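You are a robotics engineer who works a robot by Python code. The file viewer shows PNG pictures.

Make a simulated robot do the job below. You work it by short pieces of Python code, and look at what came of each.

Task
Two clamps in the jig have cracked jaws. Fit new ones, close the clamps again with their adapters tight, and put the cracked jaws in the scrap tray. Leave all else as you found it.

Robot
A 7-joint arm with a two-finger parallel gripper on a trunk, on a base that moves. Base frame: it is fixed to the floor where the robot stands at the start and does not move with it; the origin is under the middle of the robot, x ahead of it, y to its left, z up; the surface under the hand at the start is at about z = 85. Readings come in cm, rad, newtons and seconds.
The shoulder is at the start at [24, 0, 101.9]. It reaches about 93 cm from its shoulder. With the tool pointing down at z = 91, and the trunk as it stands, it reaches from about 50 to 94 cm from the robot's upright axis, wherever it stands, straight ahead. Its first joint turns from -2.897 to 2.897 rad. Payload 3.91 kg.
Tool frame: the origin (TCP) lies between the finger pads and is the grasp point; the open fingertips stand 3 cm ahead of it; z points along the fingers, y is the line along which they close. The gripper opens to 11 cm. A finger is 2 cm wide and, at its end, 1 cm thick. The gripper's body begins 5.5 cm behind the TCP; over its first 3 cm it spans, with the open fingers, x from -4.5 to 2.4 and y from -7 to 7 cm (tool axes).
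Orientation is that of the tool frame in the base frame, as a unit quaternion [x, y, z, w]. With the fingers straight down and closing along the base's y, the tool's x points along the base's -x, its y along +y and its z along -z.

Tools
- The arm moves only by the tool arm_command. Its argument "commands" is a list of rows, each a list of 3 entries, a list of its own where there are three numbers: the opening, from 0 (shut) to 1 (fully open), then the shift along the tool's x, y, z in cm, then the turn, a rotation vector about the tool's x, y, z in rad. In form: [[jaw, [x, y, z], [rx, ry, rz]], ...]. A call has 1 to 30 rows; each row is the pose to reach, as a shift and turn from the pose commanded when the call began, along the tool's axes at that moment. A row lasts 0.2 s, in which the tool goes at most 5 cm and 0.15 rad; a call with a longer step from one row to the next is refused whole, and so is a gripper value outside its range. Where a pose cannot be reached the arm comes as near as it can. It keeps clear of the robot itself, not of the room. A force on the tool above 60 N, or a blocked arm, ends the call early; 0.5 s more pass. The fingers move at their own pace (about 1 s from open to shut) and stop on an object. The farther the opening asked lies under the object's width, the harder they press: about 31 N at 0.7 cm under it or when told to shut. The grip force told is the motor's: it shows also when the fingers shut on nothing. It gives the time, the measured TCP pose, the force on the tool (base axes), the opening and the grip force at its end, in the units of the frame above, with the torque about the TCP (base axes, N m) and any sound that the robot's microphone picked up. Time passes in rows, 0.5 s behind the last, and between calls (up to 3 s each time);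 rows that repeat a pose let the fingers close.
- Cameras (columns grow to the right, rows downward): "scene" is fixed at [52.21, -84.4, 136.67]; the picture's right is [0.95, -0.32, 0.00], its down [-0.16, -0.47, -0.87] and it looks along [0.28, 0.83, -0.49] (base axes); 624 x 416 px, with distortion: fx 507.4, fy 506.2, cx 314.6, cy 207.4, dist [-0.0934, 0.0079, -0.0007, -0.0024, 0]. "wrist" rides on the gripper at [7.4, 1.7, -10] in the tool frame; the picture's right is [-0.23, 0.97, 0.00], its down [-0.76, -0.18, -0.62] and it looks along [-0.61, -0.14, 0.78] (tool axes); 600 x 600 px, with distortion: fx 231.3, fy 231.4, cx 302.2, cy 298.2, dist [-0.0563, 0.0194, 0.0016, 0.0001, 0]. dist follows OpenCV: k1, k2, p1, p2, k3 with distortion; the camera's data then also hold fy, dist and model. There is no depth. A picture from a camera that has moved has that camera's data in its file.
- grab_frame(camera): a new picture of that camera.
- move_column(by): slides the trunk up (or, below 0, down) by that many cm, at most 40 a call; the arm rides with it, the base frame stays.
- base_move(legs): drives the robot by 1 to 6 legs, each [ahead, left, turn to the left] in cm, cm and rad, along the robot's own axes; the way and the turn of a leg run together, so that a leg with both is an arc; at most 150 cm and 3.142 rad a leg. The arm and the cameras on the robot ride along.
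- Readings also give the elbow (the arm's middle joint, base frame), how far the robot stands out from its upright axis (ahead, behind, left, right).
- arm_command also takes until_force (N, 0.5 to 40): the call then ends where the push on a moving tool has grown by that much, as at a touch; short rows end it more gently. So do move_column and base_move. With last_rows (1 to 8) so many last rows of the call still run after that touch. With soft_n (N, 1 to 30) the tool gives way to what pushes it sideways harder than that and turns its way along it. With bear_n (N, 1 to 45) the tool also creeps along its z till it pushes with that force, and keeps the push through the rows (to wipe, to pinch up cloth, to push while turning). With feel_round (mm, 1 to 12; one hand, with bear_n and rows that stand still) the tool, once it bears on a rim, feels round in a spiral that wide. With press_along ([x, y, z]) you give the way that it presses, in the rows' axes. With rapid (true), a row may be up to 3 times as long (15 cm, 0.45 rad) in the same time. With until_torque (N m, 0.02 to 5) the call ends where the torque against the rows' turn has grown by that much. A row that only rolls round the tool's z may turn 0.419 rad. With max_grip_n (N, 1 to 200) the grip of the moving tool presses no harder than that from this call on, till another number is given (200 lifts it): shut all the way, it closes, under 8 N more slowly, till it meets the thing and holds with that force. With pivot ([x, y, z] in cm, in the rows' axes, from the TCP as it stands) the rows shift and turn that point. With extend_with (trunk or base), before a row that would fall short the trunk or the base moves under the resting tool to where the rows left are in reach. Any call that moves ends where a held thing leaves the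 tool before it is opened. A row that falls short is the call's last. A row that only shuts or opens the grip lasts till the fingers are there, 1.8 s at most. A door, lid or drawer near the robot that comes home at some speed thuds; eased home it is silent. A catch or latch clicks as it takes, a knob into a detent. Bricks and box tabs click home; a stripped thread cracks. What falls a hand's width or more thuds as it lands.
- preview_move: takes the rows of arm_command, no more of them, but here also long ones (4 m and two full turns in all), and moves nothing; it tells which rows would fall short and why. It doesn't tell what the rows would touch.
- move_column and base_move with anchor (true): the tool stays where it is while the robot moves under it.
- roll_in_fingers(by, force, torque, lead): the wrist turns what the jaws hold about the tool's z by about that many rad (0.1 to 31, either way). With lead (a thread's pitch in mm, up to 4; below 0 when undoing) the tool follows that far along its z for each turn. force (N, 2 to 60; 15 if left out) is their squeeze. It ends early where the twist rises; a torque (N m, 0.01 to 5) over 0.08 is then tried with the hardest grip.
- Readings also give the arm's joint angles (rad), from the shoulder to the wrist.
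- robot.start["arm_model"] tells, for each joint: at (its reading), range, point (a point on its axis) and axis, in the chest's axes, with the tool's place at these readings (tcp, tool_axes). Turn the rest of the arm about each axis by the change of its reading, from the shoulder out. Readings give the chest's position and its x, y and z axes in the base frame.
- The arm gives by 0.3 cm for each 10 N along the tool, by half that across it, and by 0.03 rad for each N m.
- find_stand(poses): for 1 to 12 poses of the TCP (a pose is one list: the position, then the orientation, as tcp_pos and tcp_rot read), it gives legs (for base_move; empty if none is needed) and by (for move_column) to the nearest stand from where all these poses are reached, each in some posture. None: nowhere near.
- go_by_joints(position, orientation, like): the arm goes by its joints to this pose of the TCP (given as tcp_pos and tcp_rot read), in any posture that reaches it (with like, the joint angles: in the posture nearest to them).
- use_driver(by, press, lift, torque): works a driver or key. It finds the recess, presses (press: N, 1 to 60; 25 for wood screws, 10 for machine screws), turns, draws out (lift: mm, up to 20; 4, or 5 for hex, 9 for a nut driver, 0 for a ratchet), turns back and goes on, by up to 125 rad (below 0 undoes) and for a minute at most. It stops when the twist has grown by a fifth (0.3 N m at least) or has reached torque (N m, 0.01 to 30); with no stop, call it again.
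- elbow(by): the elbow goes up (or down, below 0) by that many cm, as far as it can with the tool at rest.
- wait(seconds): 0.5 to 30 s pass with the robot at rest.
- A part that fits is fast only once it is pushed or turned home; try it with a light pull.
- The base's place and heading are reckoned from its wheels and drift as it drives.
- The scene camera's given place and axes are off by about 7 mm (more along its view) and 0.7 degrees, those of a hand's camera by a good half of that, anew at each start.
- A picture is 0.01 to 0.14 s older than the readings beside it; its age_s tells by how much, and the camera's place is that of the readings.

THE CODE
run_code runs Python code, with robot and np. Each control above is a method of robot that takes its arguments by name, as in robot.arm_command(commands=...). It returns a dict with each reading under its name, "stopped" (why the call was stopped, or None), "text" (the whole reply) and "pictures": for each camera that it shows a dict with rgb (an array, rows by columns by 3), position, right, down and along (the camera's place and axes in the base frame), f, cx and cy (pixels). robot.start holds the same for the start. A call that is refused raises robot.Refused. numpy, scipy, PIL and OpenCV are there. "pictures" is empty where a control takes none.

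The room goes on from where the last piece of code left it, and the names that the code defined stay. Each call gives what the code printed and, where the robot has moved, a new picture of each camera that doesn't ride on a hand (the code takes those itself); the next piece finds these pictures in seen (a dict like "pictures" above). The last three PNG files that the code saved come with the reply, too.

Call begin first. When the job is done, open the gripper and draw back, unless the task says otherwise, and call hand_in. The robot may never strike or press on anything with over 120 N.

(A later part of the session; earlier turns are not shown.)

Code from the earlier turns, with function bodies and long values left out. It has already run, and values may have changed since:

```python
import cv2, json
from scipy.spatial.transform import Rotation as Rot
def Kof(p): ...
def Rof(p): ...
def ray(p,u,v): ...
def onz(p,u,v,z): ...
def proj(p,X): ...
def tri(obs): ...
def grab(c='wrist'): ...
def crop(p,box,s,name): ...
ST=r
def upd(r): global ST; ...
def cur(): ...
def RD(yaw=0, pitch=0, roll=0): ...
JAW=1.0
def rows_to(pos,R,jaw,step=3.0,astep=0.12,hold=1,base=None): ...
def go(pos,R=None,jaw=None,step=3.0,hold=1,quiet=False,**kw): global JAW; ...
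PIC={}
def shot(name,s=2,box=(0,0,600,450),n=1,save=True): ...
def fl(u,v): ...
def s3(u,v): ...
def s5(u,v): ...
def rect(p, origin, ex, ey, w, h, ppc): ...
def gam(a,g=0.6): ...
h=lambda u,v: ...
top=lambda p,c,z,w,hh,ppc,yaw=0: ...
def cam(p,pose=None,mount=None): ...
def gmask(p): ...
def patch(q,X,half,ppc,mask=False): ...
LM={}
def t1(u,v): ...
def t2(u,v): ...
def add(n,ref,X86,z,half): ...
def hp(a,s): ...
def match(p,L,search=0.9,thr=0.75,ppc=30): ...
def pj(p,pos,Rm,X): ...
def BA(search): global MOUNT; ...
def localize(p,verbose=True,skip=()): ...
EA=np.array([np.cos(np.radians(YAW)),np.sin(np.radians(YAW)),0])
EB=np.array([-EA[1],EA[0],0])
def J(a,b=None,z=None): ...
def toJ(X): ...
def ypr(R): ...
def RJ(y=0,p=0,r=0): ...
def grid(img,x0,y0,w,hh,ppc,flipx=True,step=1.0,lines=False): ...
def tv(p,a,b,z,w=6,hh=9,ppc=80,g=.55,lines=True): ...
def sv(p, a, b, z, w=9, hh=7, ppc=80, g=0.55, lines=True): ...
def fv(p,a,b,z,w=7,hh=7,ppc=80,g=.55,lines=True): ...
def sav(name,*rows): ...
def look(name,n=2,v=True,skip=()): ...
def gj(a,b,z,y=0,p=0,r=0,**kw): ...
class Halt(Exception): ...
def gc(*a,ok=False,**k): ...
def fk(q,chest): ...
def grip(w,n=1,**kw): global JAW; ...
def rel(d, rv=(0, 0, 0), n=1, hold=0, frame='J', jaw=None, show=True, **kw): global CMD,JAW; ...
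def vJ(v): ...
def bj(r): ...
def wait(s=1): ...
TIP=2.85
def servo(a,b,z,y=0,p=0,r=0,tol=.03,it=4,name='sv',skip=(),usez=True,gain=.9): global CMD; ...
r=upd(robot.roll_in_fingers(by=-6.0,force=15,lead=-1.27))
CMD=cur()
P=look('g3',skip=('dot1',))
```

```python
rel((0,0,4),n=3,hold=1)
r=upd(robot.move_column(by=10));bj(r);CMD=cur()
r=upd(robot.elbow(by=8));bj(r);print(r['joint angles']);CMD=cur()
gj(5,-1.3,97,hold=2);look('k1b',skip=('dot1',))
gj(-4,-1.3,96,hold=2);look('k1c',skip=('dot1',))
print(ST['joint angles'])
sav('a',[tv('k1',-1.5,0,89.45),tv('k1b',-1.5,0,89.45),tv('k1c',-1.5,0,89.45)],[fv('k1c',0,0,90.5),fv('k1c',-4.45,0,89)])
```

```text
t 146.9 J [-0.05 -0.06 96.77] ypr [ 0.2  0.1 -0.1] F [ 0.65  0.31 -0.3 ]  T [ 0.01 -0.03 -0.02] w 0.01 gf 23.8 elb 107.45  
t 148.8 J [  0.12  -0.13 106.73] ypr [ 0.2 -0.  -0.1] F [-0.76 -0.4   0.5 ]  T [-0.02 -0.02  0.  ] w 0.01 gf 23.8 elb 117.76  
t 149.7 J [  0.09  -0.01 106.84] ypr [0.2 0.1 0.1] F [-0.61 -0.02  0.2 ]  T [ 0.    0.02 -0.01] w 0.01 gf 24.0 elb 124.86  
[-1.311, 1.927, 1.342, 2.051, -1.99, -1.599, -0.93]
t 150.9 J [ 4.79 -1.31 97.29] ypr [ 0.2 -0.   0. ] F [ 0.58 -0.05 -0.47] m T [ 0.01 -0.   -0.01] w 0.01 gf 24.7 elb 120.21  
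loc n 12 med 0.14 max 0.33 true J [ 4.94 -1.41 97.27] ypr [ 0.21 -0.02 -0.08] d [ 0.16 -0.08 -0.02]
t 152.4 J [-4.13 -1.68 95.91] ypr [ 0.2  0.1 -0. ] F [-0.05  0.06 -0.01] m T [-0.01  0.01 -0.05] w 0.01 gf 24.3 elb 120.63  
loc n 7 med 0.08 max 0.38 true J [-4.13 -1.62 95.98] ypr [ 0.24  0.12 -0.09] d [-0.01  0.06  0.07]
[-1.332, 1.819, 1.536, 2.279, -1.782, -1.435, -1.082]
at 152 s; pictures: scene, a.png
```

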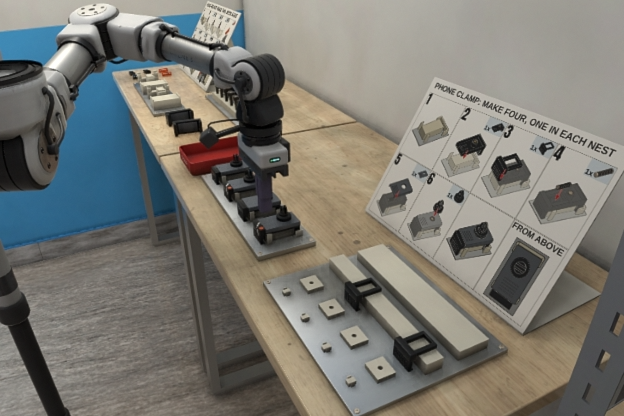

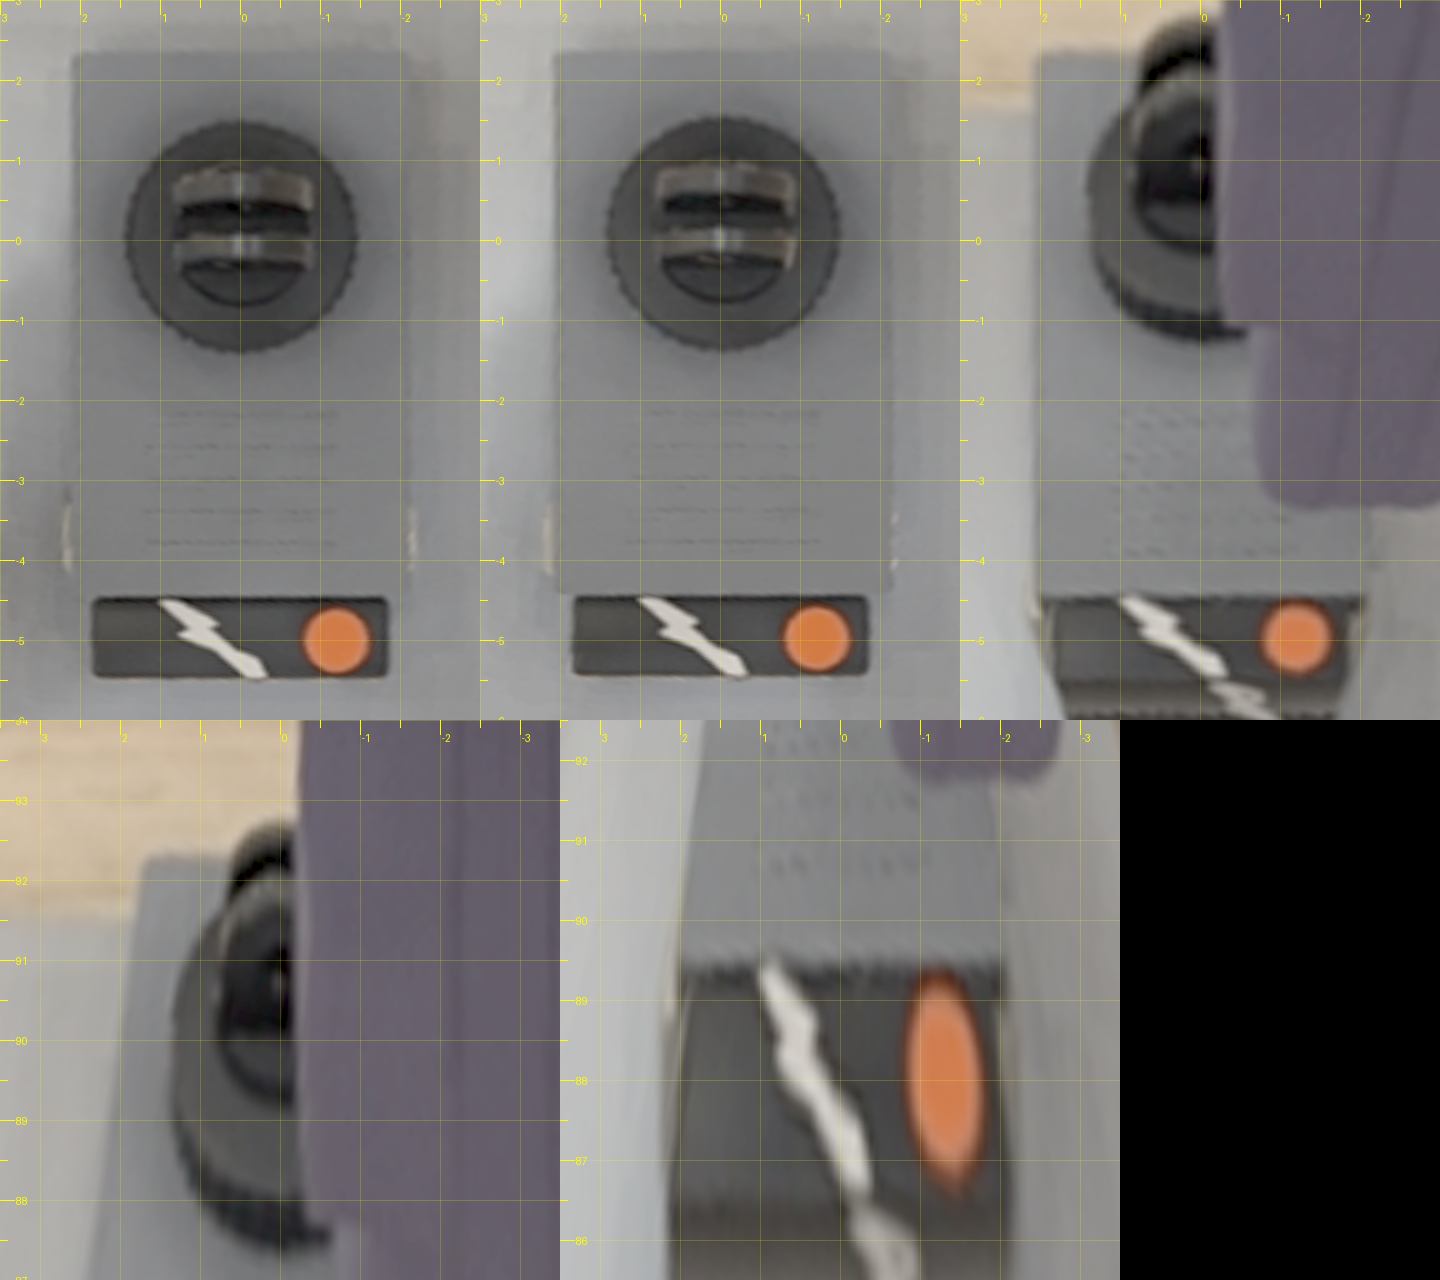

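```python
def roll(**k):
    global CMD,JAW
    r=upd(robot.roll_in_fingers(**k));CMD=cur();bj(r)
    JAW=r['grip_width']/11 if r['gripper_force']<3 else 0.0
    return r
grip(7,1)
gj(-3,0,96.5,hold=2);look('u1',skip=('dot1',))
gj(0,0,96.5,jaw=4.2/11,hold=1);gj(0,0,93.5,hold=2)
servo(0,0,92.6,skip=('dot1',))
roll(by=-6.283,force=15,lead=-1.27)
look('g4',skip=('dot1',))
rel((0,0,4),n=3)
gj(-3,0,96.5,jaw=7/11,hold=2);look('u2',skip=('dot1',))
sav('a',[fv(n,-1.4,0,90.5,w=5,hh=6,ppc=130) for n in('u1','u2')],[tv(n,-2,0,89.45,w=5,hh=8,ppc=100) for n in('u1','u2')])
```

```text
t 153.6 J [-4.13 -1.68 95.89] ypr [-0.2  0.1 -0.1] F [ 0.24  0.02 -0.03] m T [0.01 0.01 0.01] w 6.97 gf 0.0 elb 120.14  
t 154.4 J [-3.25 -0.1  96.58] ypr [-0.2  0.1 -0. ] F [-0.24  0.35 -0.02] m T [-0.01 -0.01  0.  ] w 6.97 gf 0.1 elb 120.76  
loc n 10 med 0.18 max 0.44 true J [-3.1  -0.18 96.53] ypr [-0.16  0.06 -0.03] d [ 0.16 -0.06 -0.05]
t 155.2 J [-0.08 -0.06 96.67] ypr [-0.2 -0.1 -0.1] F [ 0.09 -0.82  0.4 ]  T [-0.03 -0.01  0.03] w 4.17 gf 0.0 elb 120.1  
t 156.2 J [-0.25 -0.2  93.58] ypr [-0.3 -0.   0. ] F [ 0.17 -0.22 -0.13] m T [-0.   -0.01 -0.01] w 4.17 gf 0.1 elb 118.79  
loc n 6 med 0.1 max 0.42 true J [-0.2  -0.23 93.59] ypr [-0.18 -0.01 -0.05] d [ 0.06 -0.02  0.01]
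Traceback (most recent call last):
  File "code24", line 10, in <module>
    servo(0,0,92.6,skip=('dot1',))
    ~~~~~^^^^^^^^^^^^^^^^^^^^^^^^^
  File "code20", line 11, in servo
    assert np.abs(e).max()<.8
           ^^^^^^^^^^^^^^^^^^
AssertionError
at 156 s; pictures: scene
```

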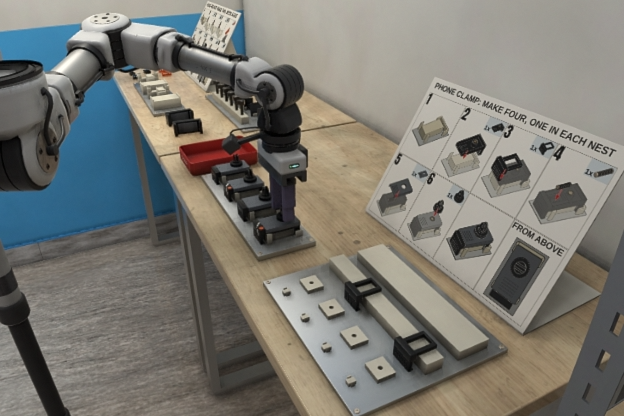

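```python
rel((0.2,0.2,-0.6),hold=1)
servo(0,0,92.6,skip=('dot1',))
roll(by=-6.283,force=15,lead=-1.27)
look('g4',skip=('dot1',))
rel((0,0,4),n=3)
gj(-3,0,96.5,jaw=7/11,hold=2);look('u2',skip=('dot1',))
sav('a',[fv(n,-1.4,0,90.5,w=5,hh=6,ppc=130) for n in('u1','u2')],[tv(n,-2,0,89.45,w=5,hh=8,ppc=100) for n in('u1','u2')])
```

```text
t 156.8 J [-0.02  0.13 92.99] ypr [-0.2 -0.   0. ] F [-0.23  0.54 -0.7 ]  T [ 0.    0.   -0.01] w 4.17 gf 0.2 elb 118.6  
loc n 7 med 0.17 max 0.32 true J [ 0.09  0.03 92.99] ypr [-0.14 -0.05 -0.07] d [ 0.12 -0.09  0.  ]
loc n 7 med 0.17 max 0.41 true J [ 0.1   0.01 92.56] ypr [-0.2  -0.05 -0.09] d [ 0.07 -0.02 -0.07]
loc n 7 med 0.16 max 0.34 true J [-0.    0.12 92.5 ] ypr [-0.18 -0.04 -0.09] d [ 0.05 -0.03 -0.03]
loc n 7 med 0.13 max 0.42 true J [ 0.04 -0.03 92.61] ypr [-0.18 -0.07 -0.05] d [ 0.05 -0.13 -0.12]
  tip err [-0.04  0.03 -0.01]
t 191.9 J [-0.05  0.   92.9 ] ypr [ 0.1 -0.  -0.1] F [-0.01 -0.16  0.06] m T [-0.   -0.02  0.03] w 4.21 gf 0.0 elb 109.85  {'fingers rolled': -6.283, 'strokes': 4}
loc n 7 med 0.13 max 0.47 true J [ 0.02 -0.04 92.82] ypr [ 0.14 -0.07 -0.11] d [ 0.07 -0.04 -0.08]
t 192.9 J [ 0.06  0.04 97.04] ypr [ 0.1 -0.  -0.1] F [-0.24 -0.27 -0.1 ]  T [-0.01 -0.03 -0.03] w 4.21 gf 0.1 elb 111.58  
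t 193.7 J [-2.94  0.23 96.38] ypr [ 0.1 -0.  -0.1] F [-0.41 -0.07 -0.11] m T [-0.05  0.03  0.01] w 6.99 gf 0.0 elb 111.5  
loc n 10 med 0.14 max 0.45 true J [-3.01  0.12 96.4 ] ypr [ 0.12 -0.02 -0.13] d [-0.05 -0.12  0.02]
at 194 s; pictures: scene, a.png
```

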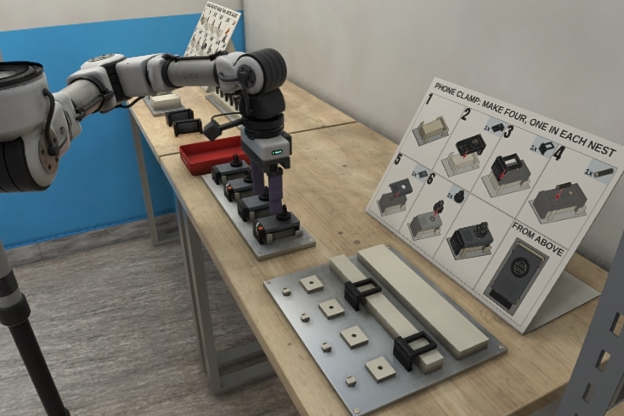

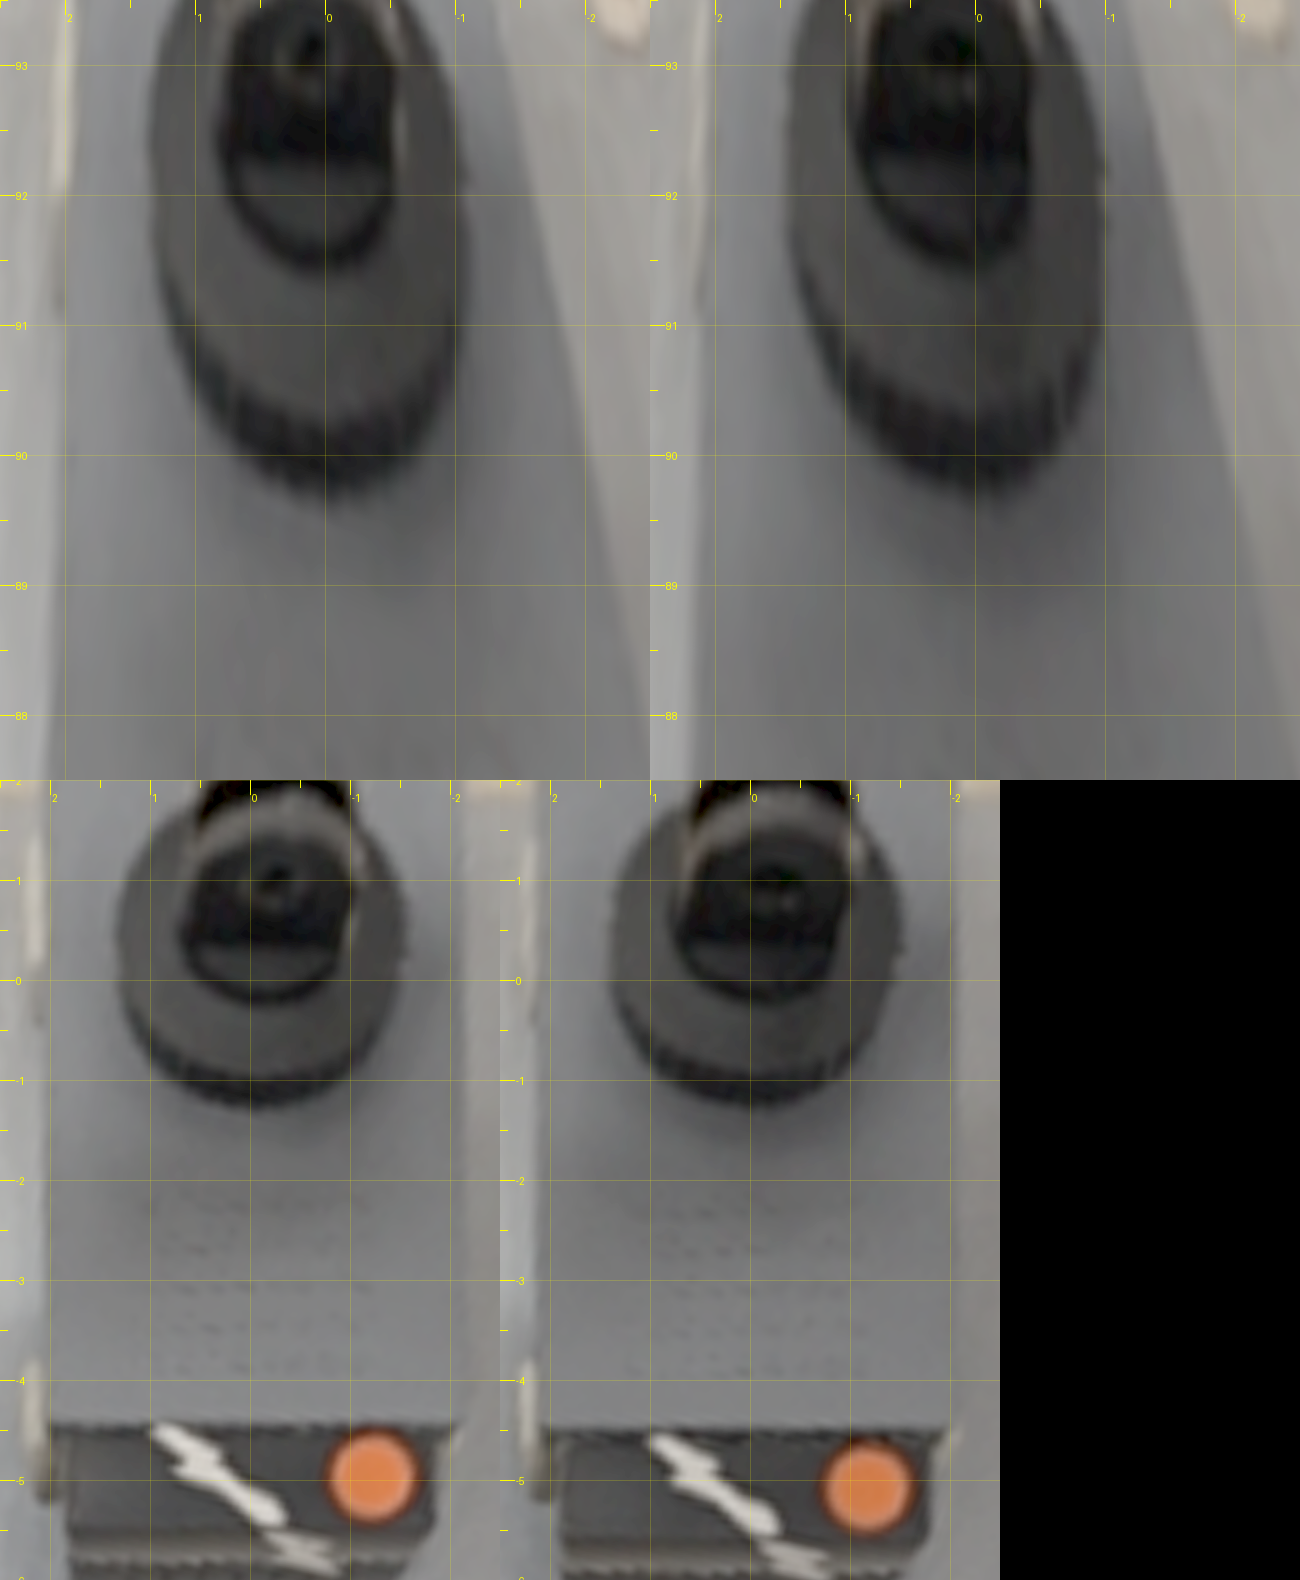

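```python
def down_to(a,b,z,y=0,jaw=None,above=1.0,skip=('dot1',),**k):
    gj(a,b,z+above,y,jaw=jaw,hold=2,quiet=True)
    P=look('sv',skip=skip);e=np.array([a,b,z+.3])-toJ(P['true'][0]);rel(e,n=2,hold=2,show=False)
    return servo(a,b,z,y,skip=skip,**k)
gj(0,0,96.5,jaw=4.2/11,hold=1)
down_to(-0.03,0.03,92.6)
r=roll(by=-12.566,force=15,lead=-1.27);print(r['text'])
P=look('g5',skip=('dot1',))
crop(P,(200,130,420,330),5,'a.png')
```

```text
t 194.7 J [-0.12  0.14 96.42] ypr [ 0.1 -0.  -0.1] F [ 0.91 -0.02 -0.3 ]  T [0.02 0.03 0.01] w 4.18 gf 0.1 elb 111.63  
loc n 6 med 0.1 max 0.32 true J [-0.15  0.02 93.62] ypr [ 0.14 -0.02 -0.1 ] d [-0.    0.   -0.05]
loc n 7 med 0.13 max 0.34 true J [ 0.12  0.02 92.88] ypr [ 0.16 -0.07 -0.13] d [ 0.01 -0.1  -0.06]
loc n 7 med 0.14 max 0.41 true J [-0.03  0.08 92.64] ypr [ 0.14  0.02 -0.14] d [ 0.   -0.01 -0.16]
loc n 7 med 0.16 max 0.34 true J [-0.02  0.09 92.64] ypr [ 0.14 -0.05 -0.14] d [ 0.01 -0.   -0.16]
loc n 7 med 0.14 max 0.44 true J [-0.02 -0.05 92.51] ypr [ 0.15 -0.04 -0.12] d [ 0.02 -0.07 -0.01]
  tip err [-0.01  0.09  0.09]
t 229.9 J [-0.04 -0.05 93.12] ypr [90.4 -0.2 -0.1] F [ 0.17 -0.93 -0.2 ]  T [-0.01  0.   -0.01] w 2.67 gf 13.0 elb 101.53 STOP it has come off its thread and is still held {'fingers rolled': -7.854, 'strokes': 4}
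time: 229.9
tcp_pos: [72.34, -6.52, 93.12]
tcp_rot: [0.757, -0.654, 0.002, 0.0]
contact_force: [0.3, -0.9, -0.2]
torque: [-0.01, 0.0, -0.01]
grip_width: 2.67
gripper_force: 13.0
joint angles: [-1.236, 1.272, 1.332, 2.15, -1.44, -1.925, -2.573]
elbow: [47.49, 16.93, 101.53]
trunk travel left (down, up): [-62.8, 5.5]
robot x, y, heading: [9.0, -14.4, -0.0]
stands out: [69.4, 34.0, 39.4, 34.0]
chest position: [22.87, -14.8, 111.2]
chest axes: [[1.0, -0.002, 0.0], [0.002, 1.0, 0.0], [0.0, 0.0, 1.0]]
stops so far: 1
fingers rolled: -7.854
strokes: 4
stopped: it has come off its thread and is still held
loc n 9 med 0.15 max 0.99 true J [ 0.07  0.01 93.07] ypr [90.35 -0.17 -0.18] d [ 0.1   0.07 -0.05]
at 230 s; pictures: scene, a.png
```

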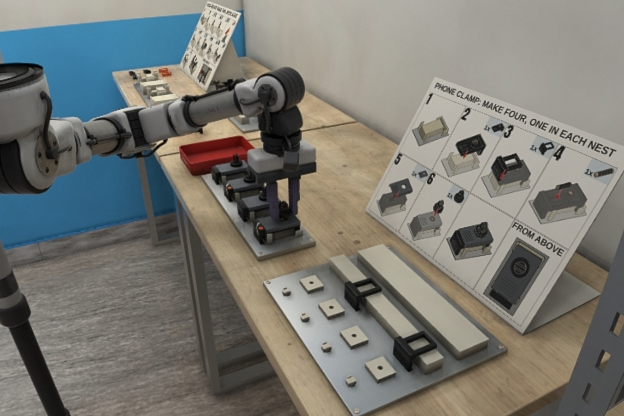

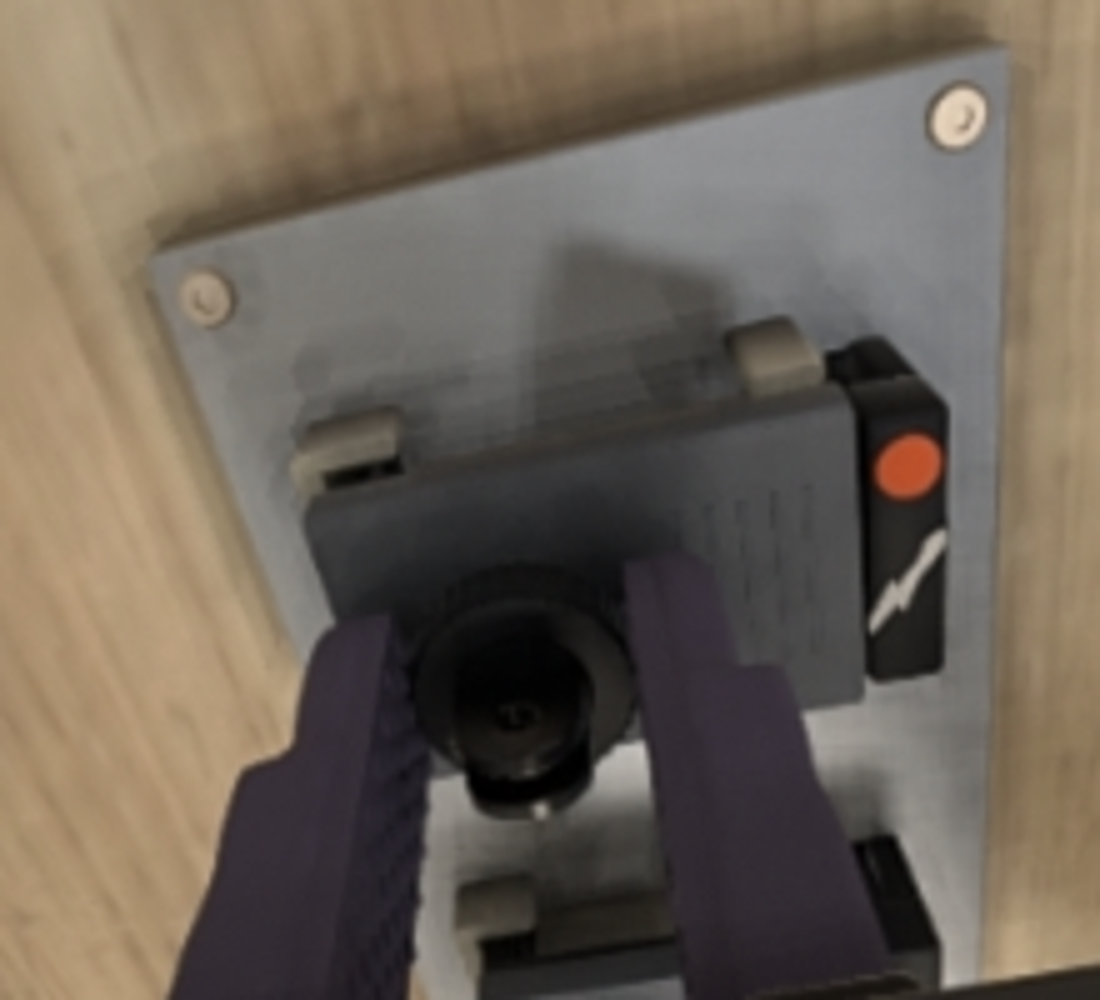

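```python
rel((0,0,0.5),n=5,hold=2,max_grip_n=20)
P=look('g6',skip=('dot1',))
sav('a',[tv(n,-2,0,89.45,w=6,hh=9,ppc=80) for n in('g5','g6')])
```

```text
t 231.3 J [-0.02 -0.1  93.74] ypr [90.4 -0.2 -0.1] F [-0.33  0.07 -0.12] m T [ 0.01 -0.   -0.01] w 2.66 gf 18.0 elb 106.46  
loc n 10 med 0.17 max 0.82 true J [ 0.   -0.01 93.72] ypr [90.39 -0.18 -0.15] d [ 0.    0.1  -0.02]
at 231 s; pictures: scene, a.png
```

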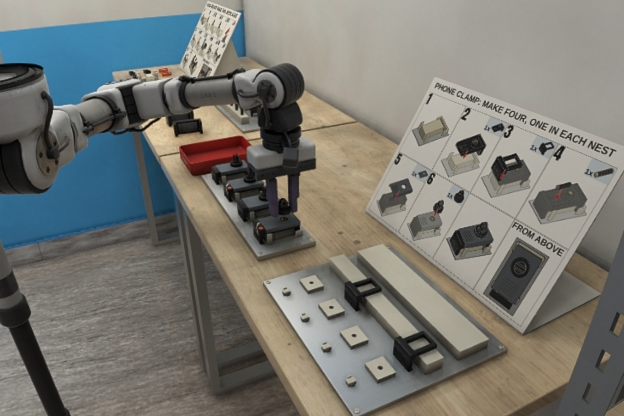

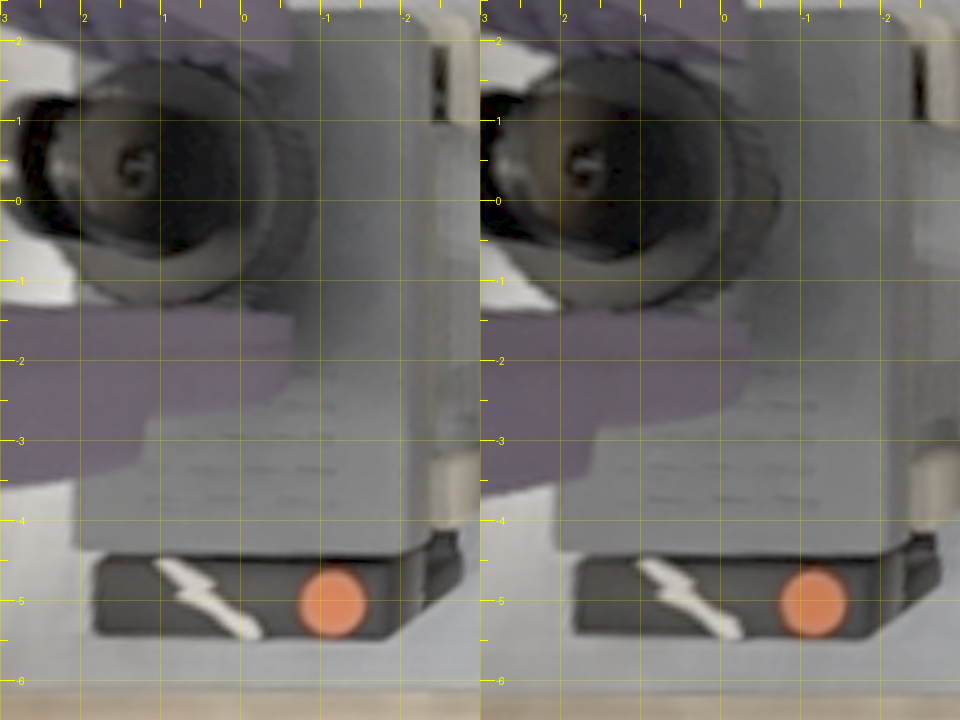

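```python
rel((0,0,3.5),n=3)
gj(0,-6,98,45,quiet=True)
H1=toJ(LM['h1']['X']);print(H1)
gj(H1[0],H1[1],94,0,hold=2)
P=look('ad1',n=3,skip=('dot1',))
def toolv(p,z,w=5,hh=5,ppc=120,g=.45,x0=0,y0=0):
    if isinstance(p,str): p=PIC[p]
    q=cam(p,(np.zeros(3),Rot.identity()))
    # up = -x of tool (ahead), left = +y
    return grid(gam(rect(q,[-x0,y0,z],[0,-1,0],[-1,0,0],w,hh,ppc),g),y0,x0,w,hh,ppc,lines=True)
sav('a',[toolv(P,z) for z in (2.2,2.9)])
crop(grab('scene'),(260,200,380,320),7,'b.png')
```

```text
t 232.4 J [ 0.04 -0.14 97.27] ypr [90.4 -0.2 -0.1] F [-0.4   0.05 -0.6 ]  T [-0.01  0.01  0.03] w 2.66 gf 18.4 elb 111.66  
[ -2.32944072 -16.34354067  86.66395009]
t 236.2 J [ -2.38 -16.37  93.95] ypr [ 0.2 -0.3  0. ] F [ 0.25 -0.41 -0.41] m T [ 0.01 -0.   -0.01] w 2.66 gf 17.8 elb 111.08  
loc n 5 med 0.1 max 0.17 true J [ -2.32 -16.45  93.89] ypr [ 0.17 -0.29  0.04] d [ 0.07 -0.07 -0.06]
at 236 s; pictures: scene, a.png, b.png
```

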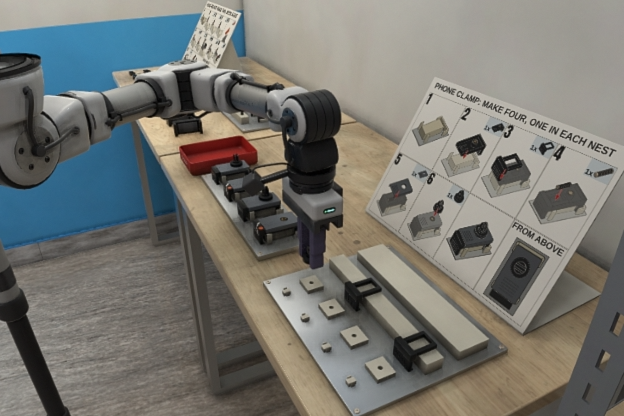

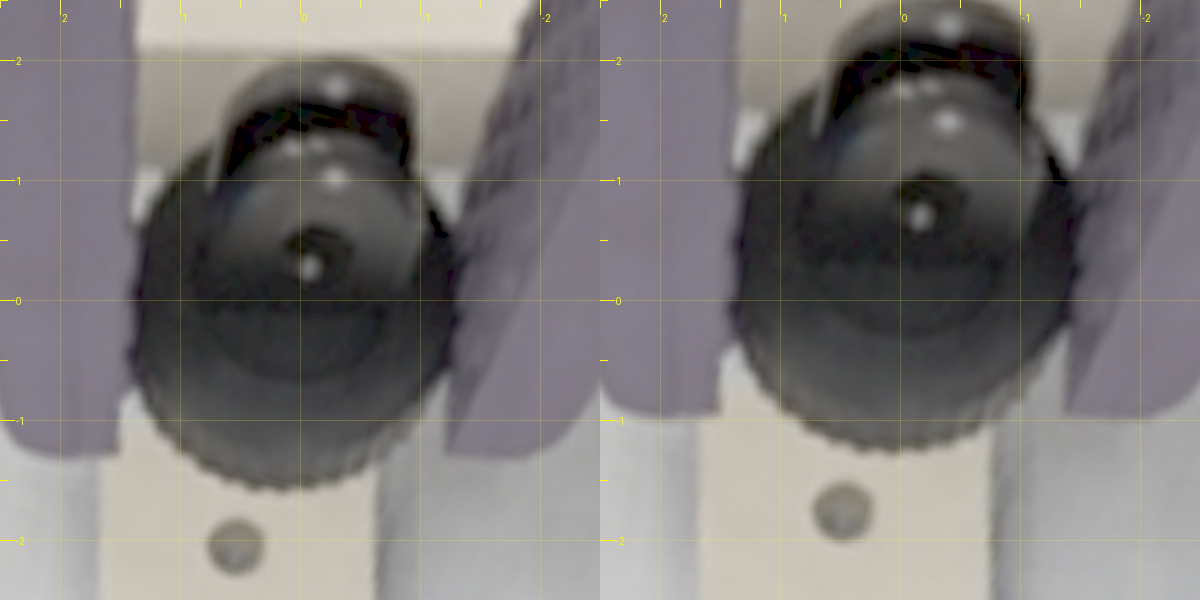

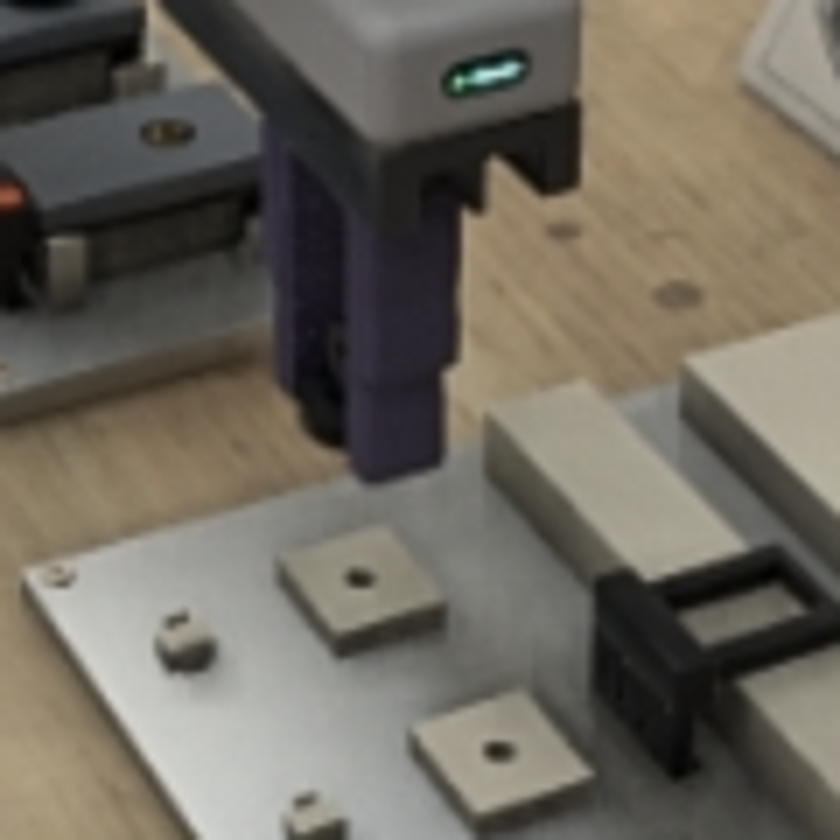

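```python
def touch(dz,f=3,step=.06,**k):
    n=int(np.ceil(abs(dz)/step));assert n<=30
    r=rel((0,0,dz),n=n,until_force=f,show=False,**k)
    s=r['stopped'];r=upd(robot.wait(seconds=.8));print('touch' if s else 'no touch',end=' ');bj(r);return s
down_to(H1[0],H1[1]-.04,90.4)
touch(-1.2,3)
P=look('sv',skip=('dot1',))
sav('a',[toolv(P,z) for z in (2.2,2.9)])
```

```text
loc n 4 med 0.08 max 0.11 true J [ -2.36 -16.66  91.12] ypr [-0.1  -0.12  0.02] d [ 0.03 -0.16 -0.1 ]
loc n 4 med 0.04 max 0.14 true J [ -2.37 -16.27  90.77] ypr [-0.2  -0.12  0.03] d [-0.01 -0.11 -0.11]
loc n 4 med 0.04 max 0.06 true J [ -2.36 -16.29  90.53] ypr [-0.18 -0.11 -0.01] d [ 0.02 -0.03 -0.02]
loc n 4 med 0.05 max 0.1 true J [ -2.26 -16.43  90.44] ypr [-0.16 -0.12 -0.01] d [ 0.   -0.03 -0.03]
loc n 4 med 0.04 max 0.07 true J [ -2.31 -16.3   90.43] ypr [-0.2  -0.11 -0.04] d [ 0.02 -0.02  0.03]
  tip err [-0.01 -0.08 -0.03]
touch t 245.3 J [ -2.16 -16.45  89.46] ypr [-0.2 -0.2  0.1] F [-1.65  0.39  0.13] m T [0.06 0.05 0.01] w 2.66 gf 18.7 elb 109.02  
loc n 4 med 0.05 max 0.08 true J [ -2.28 -16.45  89.57] ypr [-0.19 -0.25  0.06] d [-0.11 -0.02  0.11]
at 245 s; pictures: scene, a.png
```

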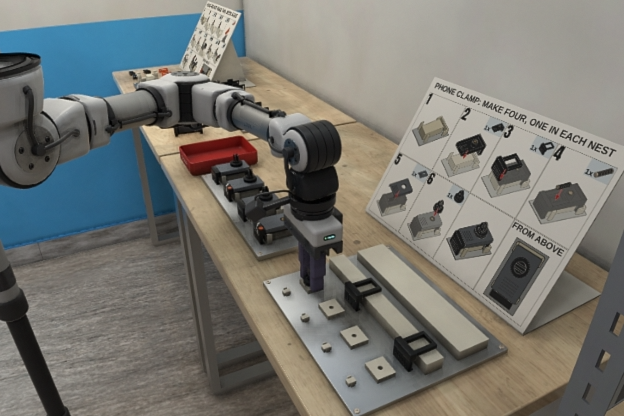

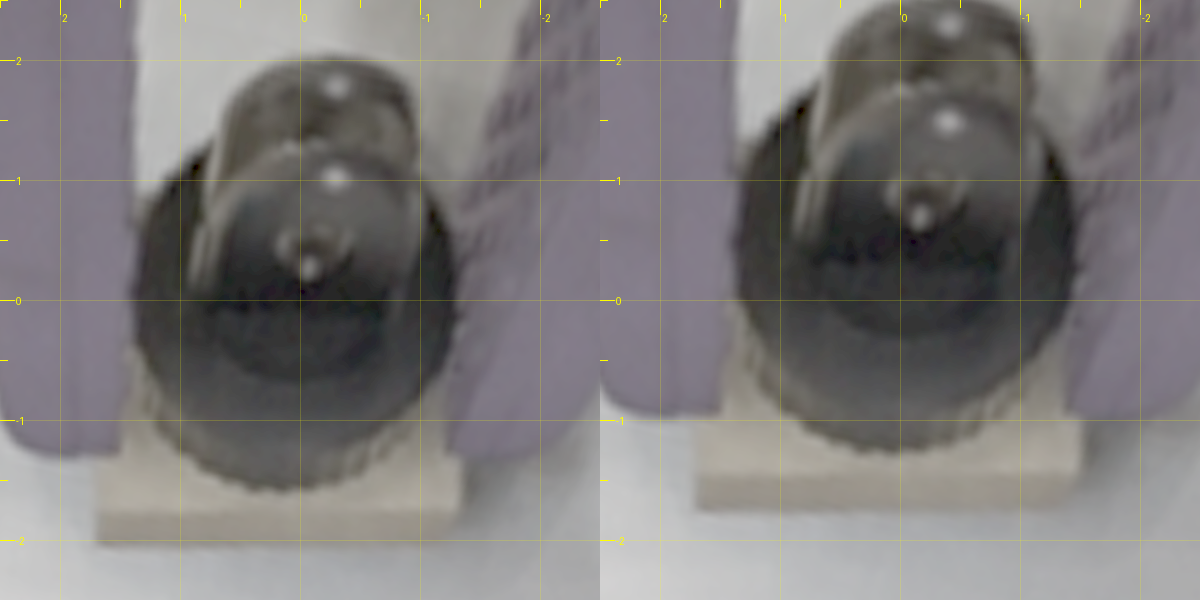

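```python
grip(3.6,1);grip(4.6,1)
P=look('sv',skip=('dot1',))
rel((0,0,5),n=3)
LM.pop('dot1');H1L=LM.pop('h1')
gj(H1[0]+6.5,H1[1]-1.6,96,jaw=7/11,hold=2);look('ad1p')
gj(5,-1.5,95,hold=2);look('k1d',n=3)
sav('a',[tv('ad1p',H1[0],H1[1],86.7,w=6,hh=9),tv('k1d',-1.5,0,89.45),tv('sv',H1[0],H1[1],86.7,w=6,hh=9)])
```

```text
t 246.1 J [ -2.12 -16.32  89.53] ypr [-0.2  0.1 -0.1] F [-1.12  0.36  0.19] m T [-0.01  0.03  0.01] w 3.61 gf 0.1 elb 108.97  
t 246.9 J [ -2.12 -16.32  89.53] ypr [-0.2  0.1 -0.1] F [-0.11 -0.09  0.18] m T [-0.02 -0.01  0.  ] w 4.59 gf 0.1 elb 108.97  
loc n 3 med 0.05 max 0.1 true J [ -2.19 -16.48  89.58] ypr [-0.23  0.11 -0.17] d [-0.04 -0.17  0.05]
t 248.0 J [ -2.24 -16.29  94.63] ypr [-0.2  0.1 -0.2] F [0.17 0.48 0.3 ]  T [ 0.02 -0.    0.04] w 4.59 gf 0.2 elb 110.87  
t 249.1 J [  4.1  -17.99  95.99] ypr [ 0.4 -0.   0. ] F [ 0.27  0.2  -0.02] m T [-0.01 -0.03 -0.01] w 7.0 gf 0.1 elb 112.25  
loc n 9 med 0.1 max 0.35 true J [  4.05 -17.97  95.98] ypr [ 0.3  -0.04 -0.13] d [-0.05  0.01 -0.01]
t 250.8 J [ 4.84 -1.22 95.18] ypr [ 0.2  0.1 -0.1] F [-0.06  0.58 -0.03] m T [ 0.01 -0.01  0.01] w 7.0 gf 0.0 elb 110.86  
loc n 8 med 0.12 max 0.26 true J [ 4.88 -1.26 95.17] ypr [ 0.27  0.09 -0.22] d [ 0.05 -0.03 -0.01]
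at 251 s; pictures: scene, a.png
```

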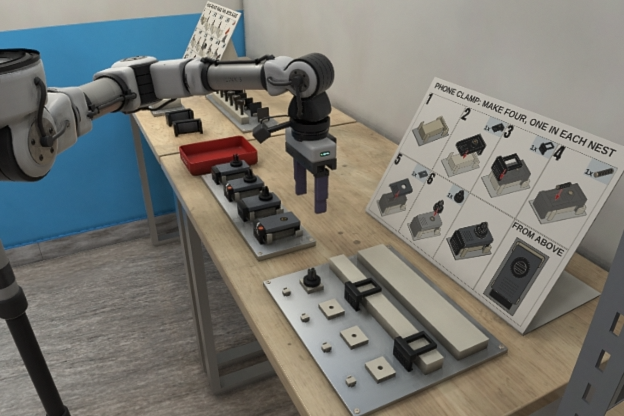

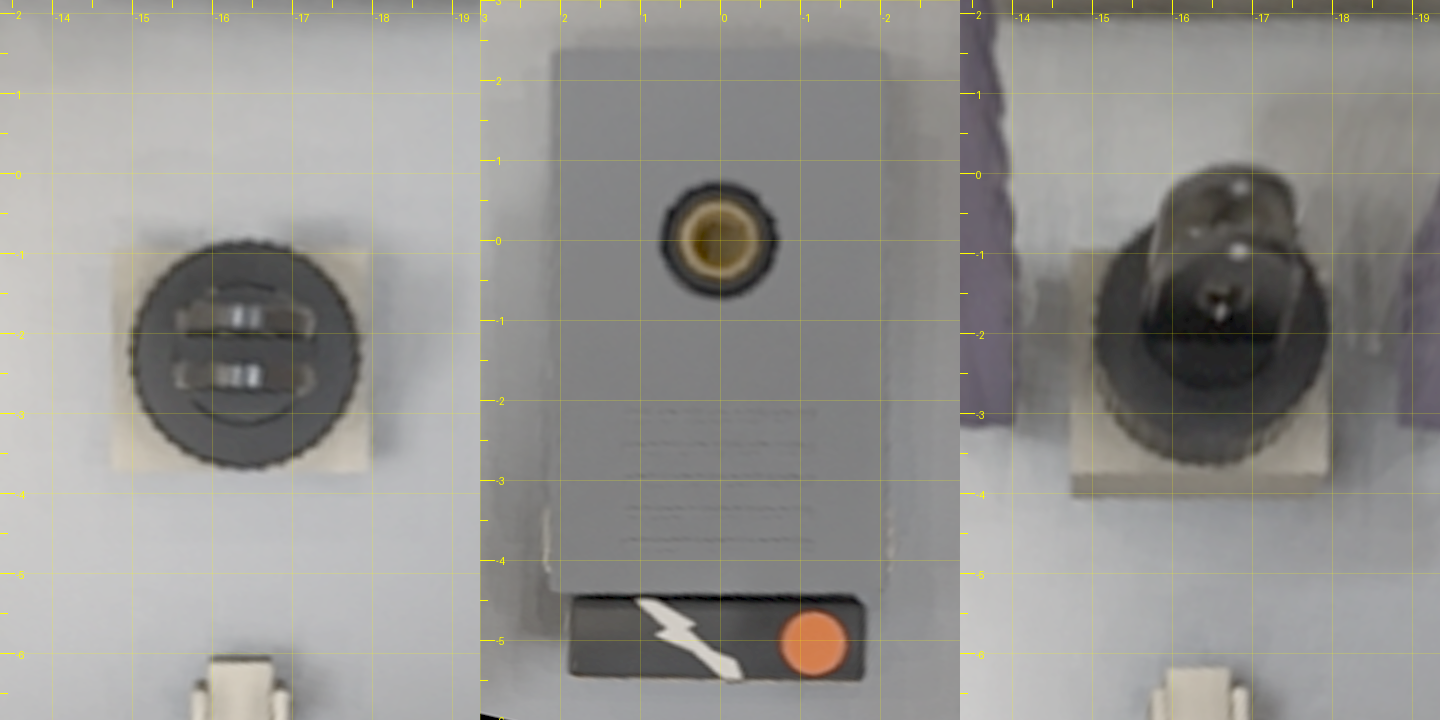

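```python
gj(-1,0,95,jaw=5.6/11,hold=1)
down_to(-1,-0.04,91.68)
grip(0,2,max_grip_n=12);wait(1)
P=look('cv0')
rel((0,0,0.6),n=6,hold=2)
P=look('cv1')
sav('a',[tv('cv0',-1.5,0,89.45),tv('cv1',-1.5,0,89.45)])
crop(grab('scene'),(230,180,330,260),8,'b.png')
```

```text
t 252.1 J [-1.15  0.37 95.21] ypr [ 0.2 -0.1  0.2] F [-0.32 -0.16  0.4 ]  T [ 0.01 -0.02 -0.02] w 5.58 gf 0.1 elb 110.7  
loc n 5 med 0.16 max 0.45 true J [-1.    0.23 93.  ] ypr [ 0.33 -0.22  0.22] d [ 0.04 -0.05 -0.14]
loc n 5 med 0.06 max 0.47 true J [-1.02 -0.12 91.77] ypr [ 0.32 -0.21  0.22] d [-0.01  0.01 -0.09]
loc n 4 med 0.16 max 0.39 true J [-1.02 -0.11 91.69] ypr [ 0.29 -0.08  0.26] d [ 0.05 -0.04  0.1 ]
loc n 4 med 0.15 max 0.4 true J [-1.02 -0.11 91.69] ypr [ 0.29 -0.07  0.25] d [ 0.05 -0.04  0.1 ]
loc n 4 med 0.15 max 0.38 true J [-1.02 -0.11 91.69] ypr [ 0.29 -0.08  0.25] d [ 0.06 -0.05  0.1 ]
  tip err [ 0.02  0.06 -0.01]
t 257.4 J [-1.07 -0.06 91.6 ] ypr [ 0.2 -0.2  0.2] F [-0.21  0.12 -0.27] m T [0.   0.02 0.03] w 4.19 gf 11.6 elb 108.8  
t 258.4 J [-1.07 -0.06 91.6 ] ypr [ 0.2 -0.2  0.2] F [-0.16 -0.24  0.13] m T [-0.   -0.03  0.  ] w 4.19 gf 11.7 elb 108.8  
loc n 5 med 0.08 max 0.48 true J [-1.01 -0.12 91.68] ypr [ 0.32 -0.23  0.23] d [ 0.06 -0.06  0.08]
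t 260.1 J [-0.98 -0.01 92.21] ypr [ 0.2 -0.1  0.2] F [-0.59  0.05 -0.12] m T [-0.03 -0.02 -0.04] w 4.19 gf 11.3 elb 109.04  
loc n 5 med 0.05 max 0.31 true J [-1.03 -0.03 92.26] ypr [ 0.28 -0.12  0.18] d [-0.04 -0.03  0.05]
at 260 s; pictures: scene, a.png, b.png
```

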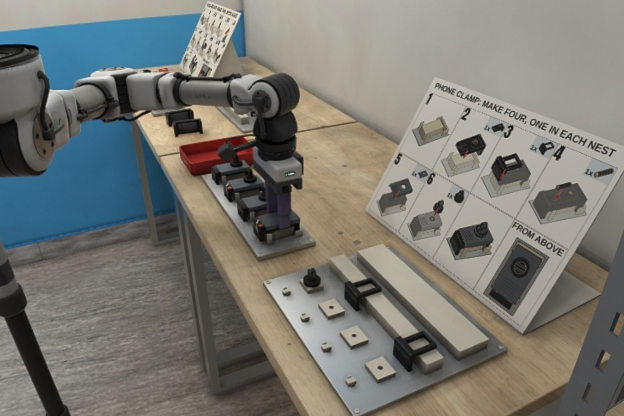

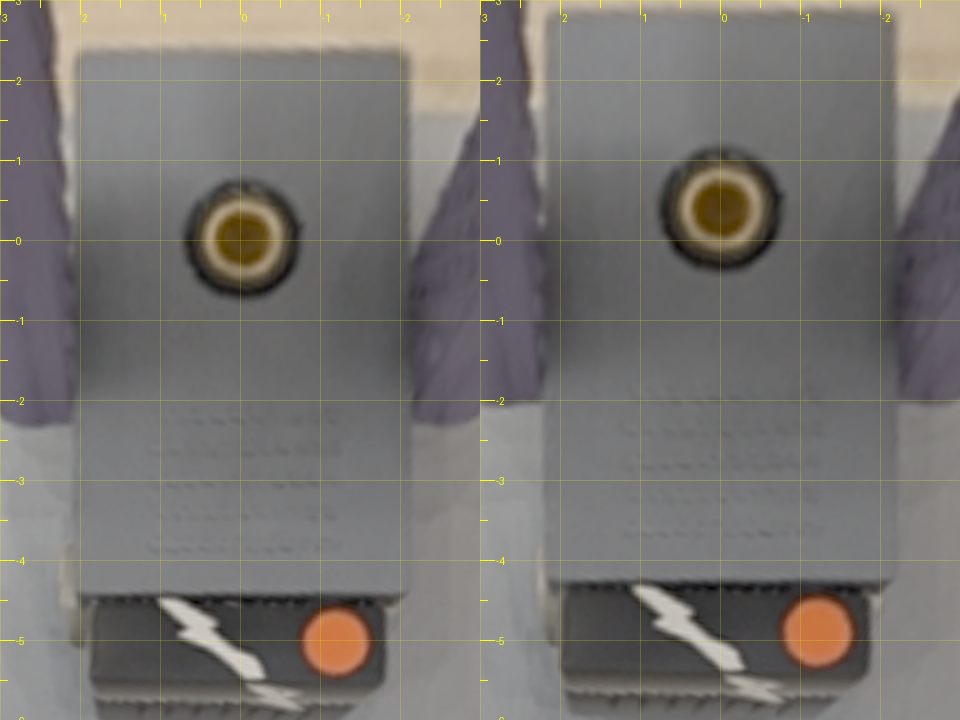

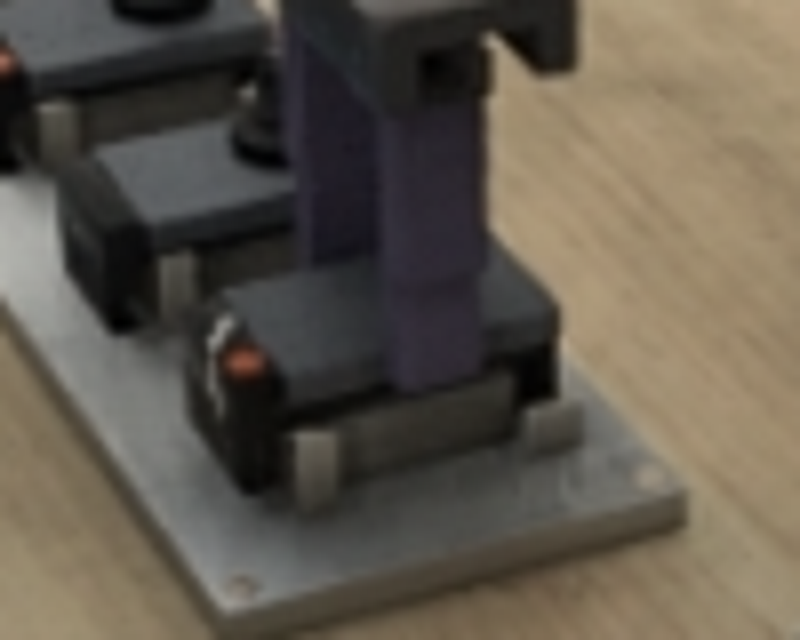

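```python
wait(3)
P=look('cv2',n=4)
sc1=np.mean([grab('scene')['rgb'] for i in range(4)],0).astype(np.uint8)
touch(-0.9,3)
P=look('cv3',n=4)
sc2=np.mean([grab('scene')['rgb'] for i in range(4)],0).astype(np.uint8)
sav('a',[toolv(n,2.2,w=6,hh=9,ppc=90,x0=-.5) for n in ('cv0','cv2','cv3')])
sav('b',[gam(cv2.resize(s[195:255,245:315],None,fx=11,fy=11,interpolation=cv2.INTER_CUBIC)) for s in (sc1,sc2)])
```

```text
t 263.1 J [-0.98 -0.01 92.2 ] ypr [ 0.2 -0.1  0.2] F [ 0.04 -0.3  -0.43] m T [-0.01 -0.04 -0.01] w 4.19 gf 11.7 elb 109.04  
loc n 5 med 0.05 max 0.33 true J [-1.03 -0.04 92.24] ypr [ 0.28 -0.12  0.17] d [-0.05 -0.03  0.04]
touch t 265.6 J [-0.97  0.   92.02] ypr [ 0.2 -0.2  0.2] F [-0.3  -0.16 -0.25] m T [-0.04  0.02 -0.02] w 4.19 gf 11.7 elb 108.93  
loc n 5 med 0.19 max 0.43 true J [-1.01 -0.04 92.07] ypr [ 0.3  -0.22  0.21] d [-0.03 -0.05  0.05]
at 266 s; pictures: scene, a.png, b.png
```

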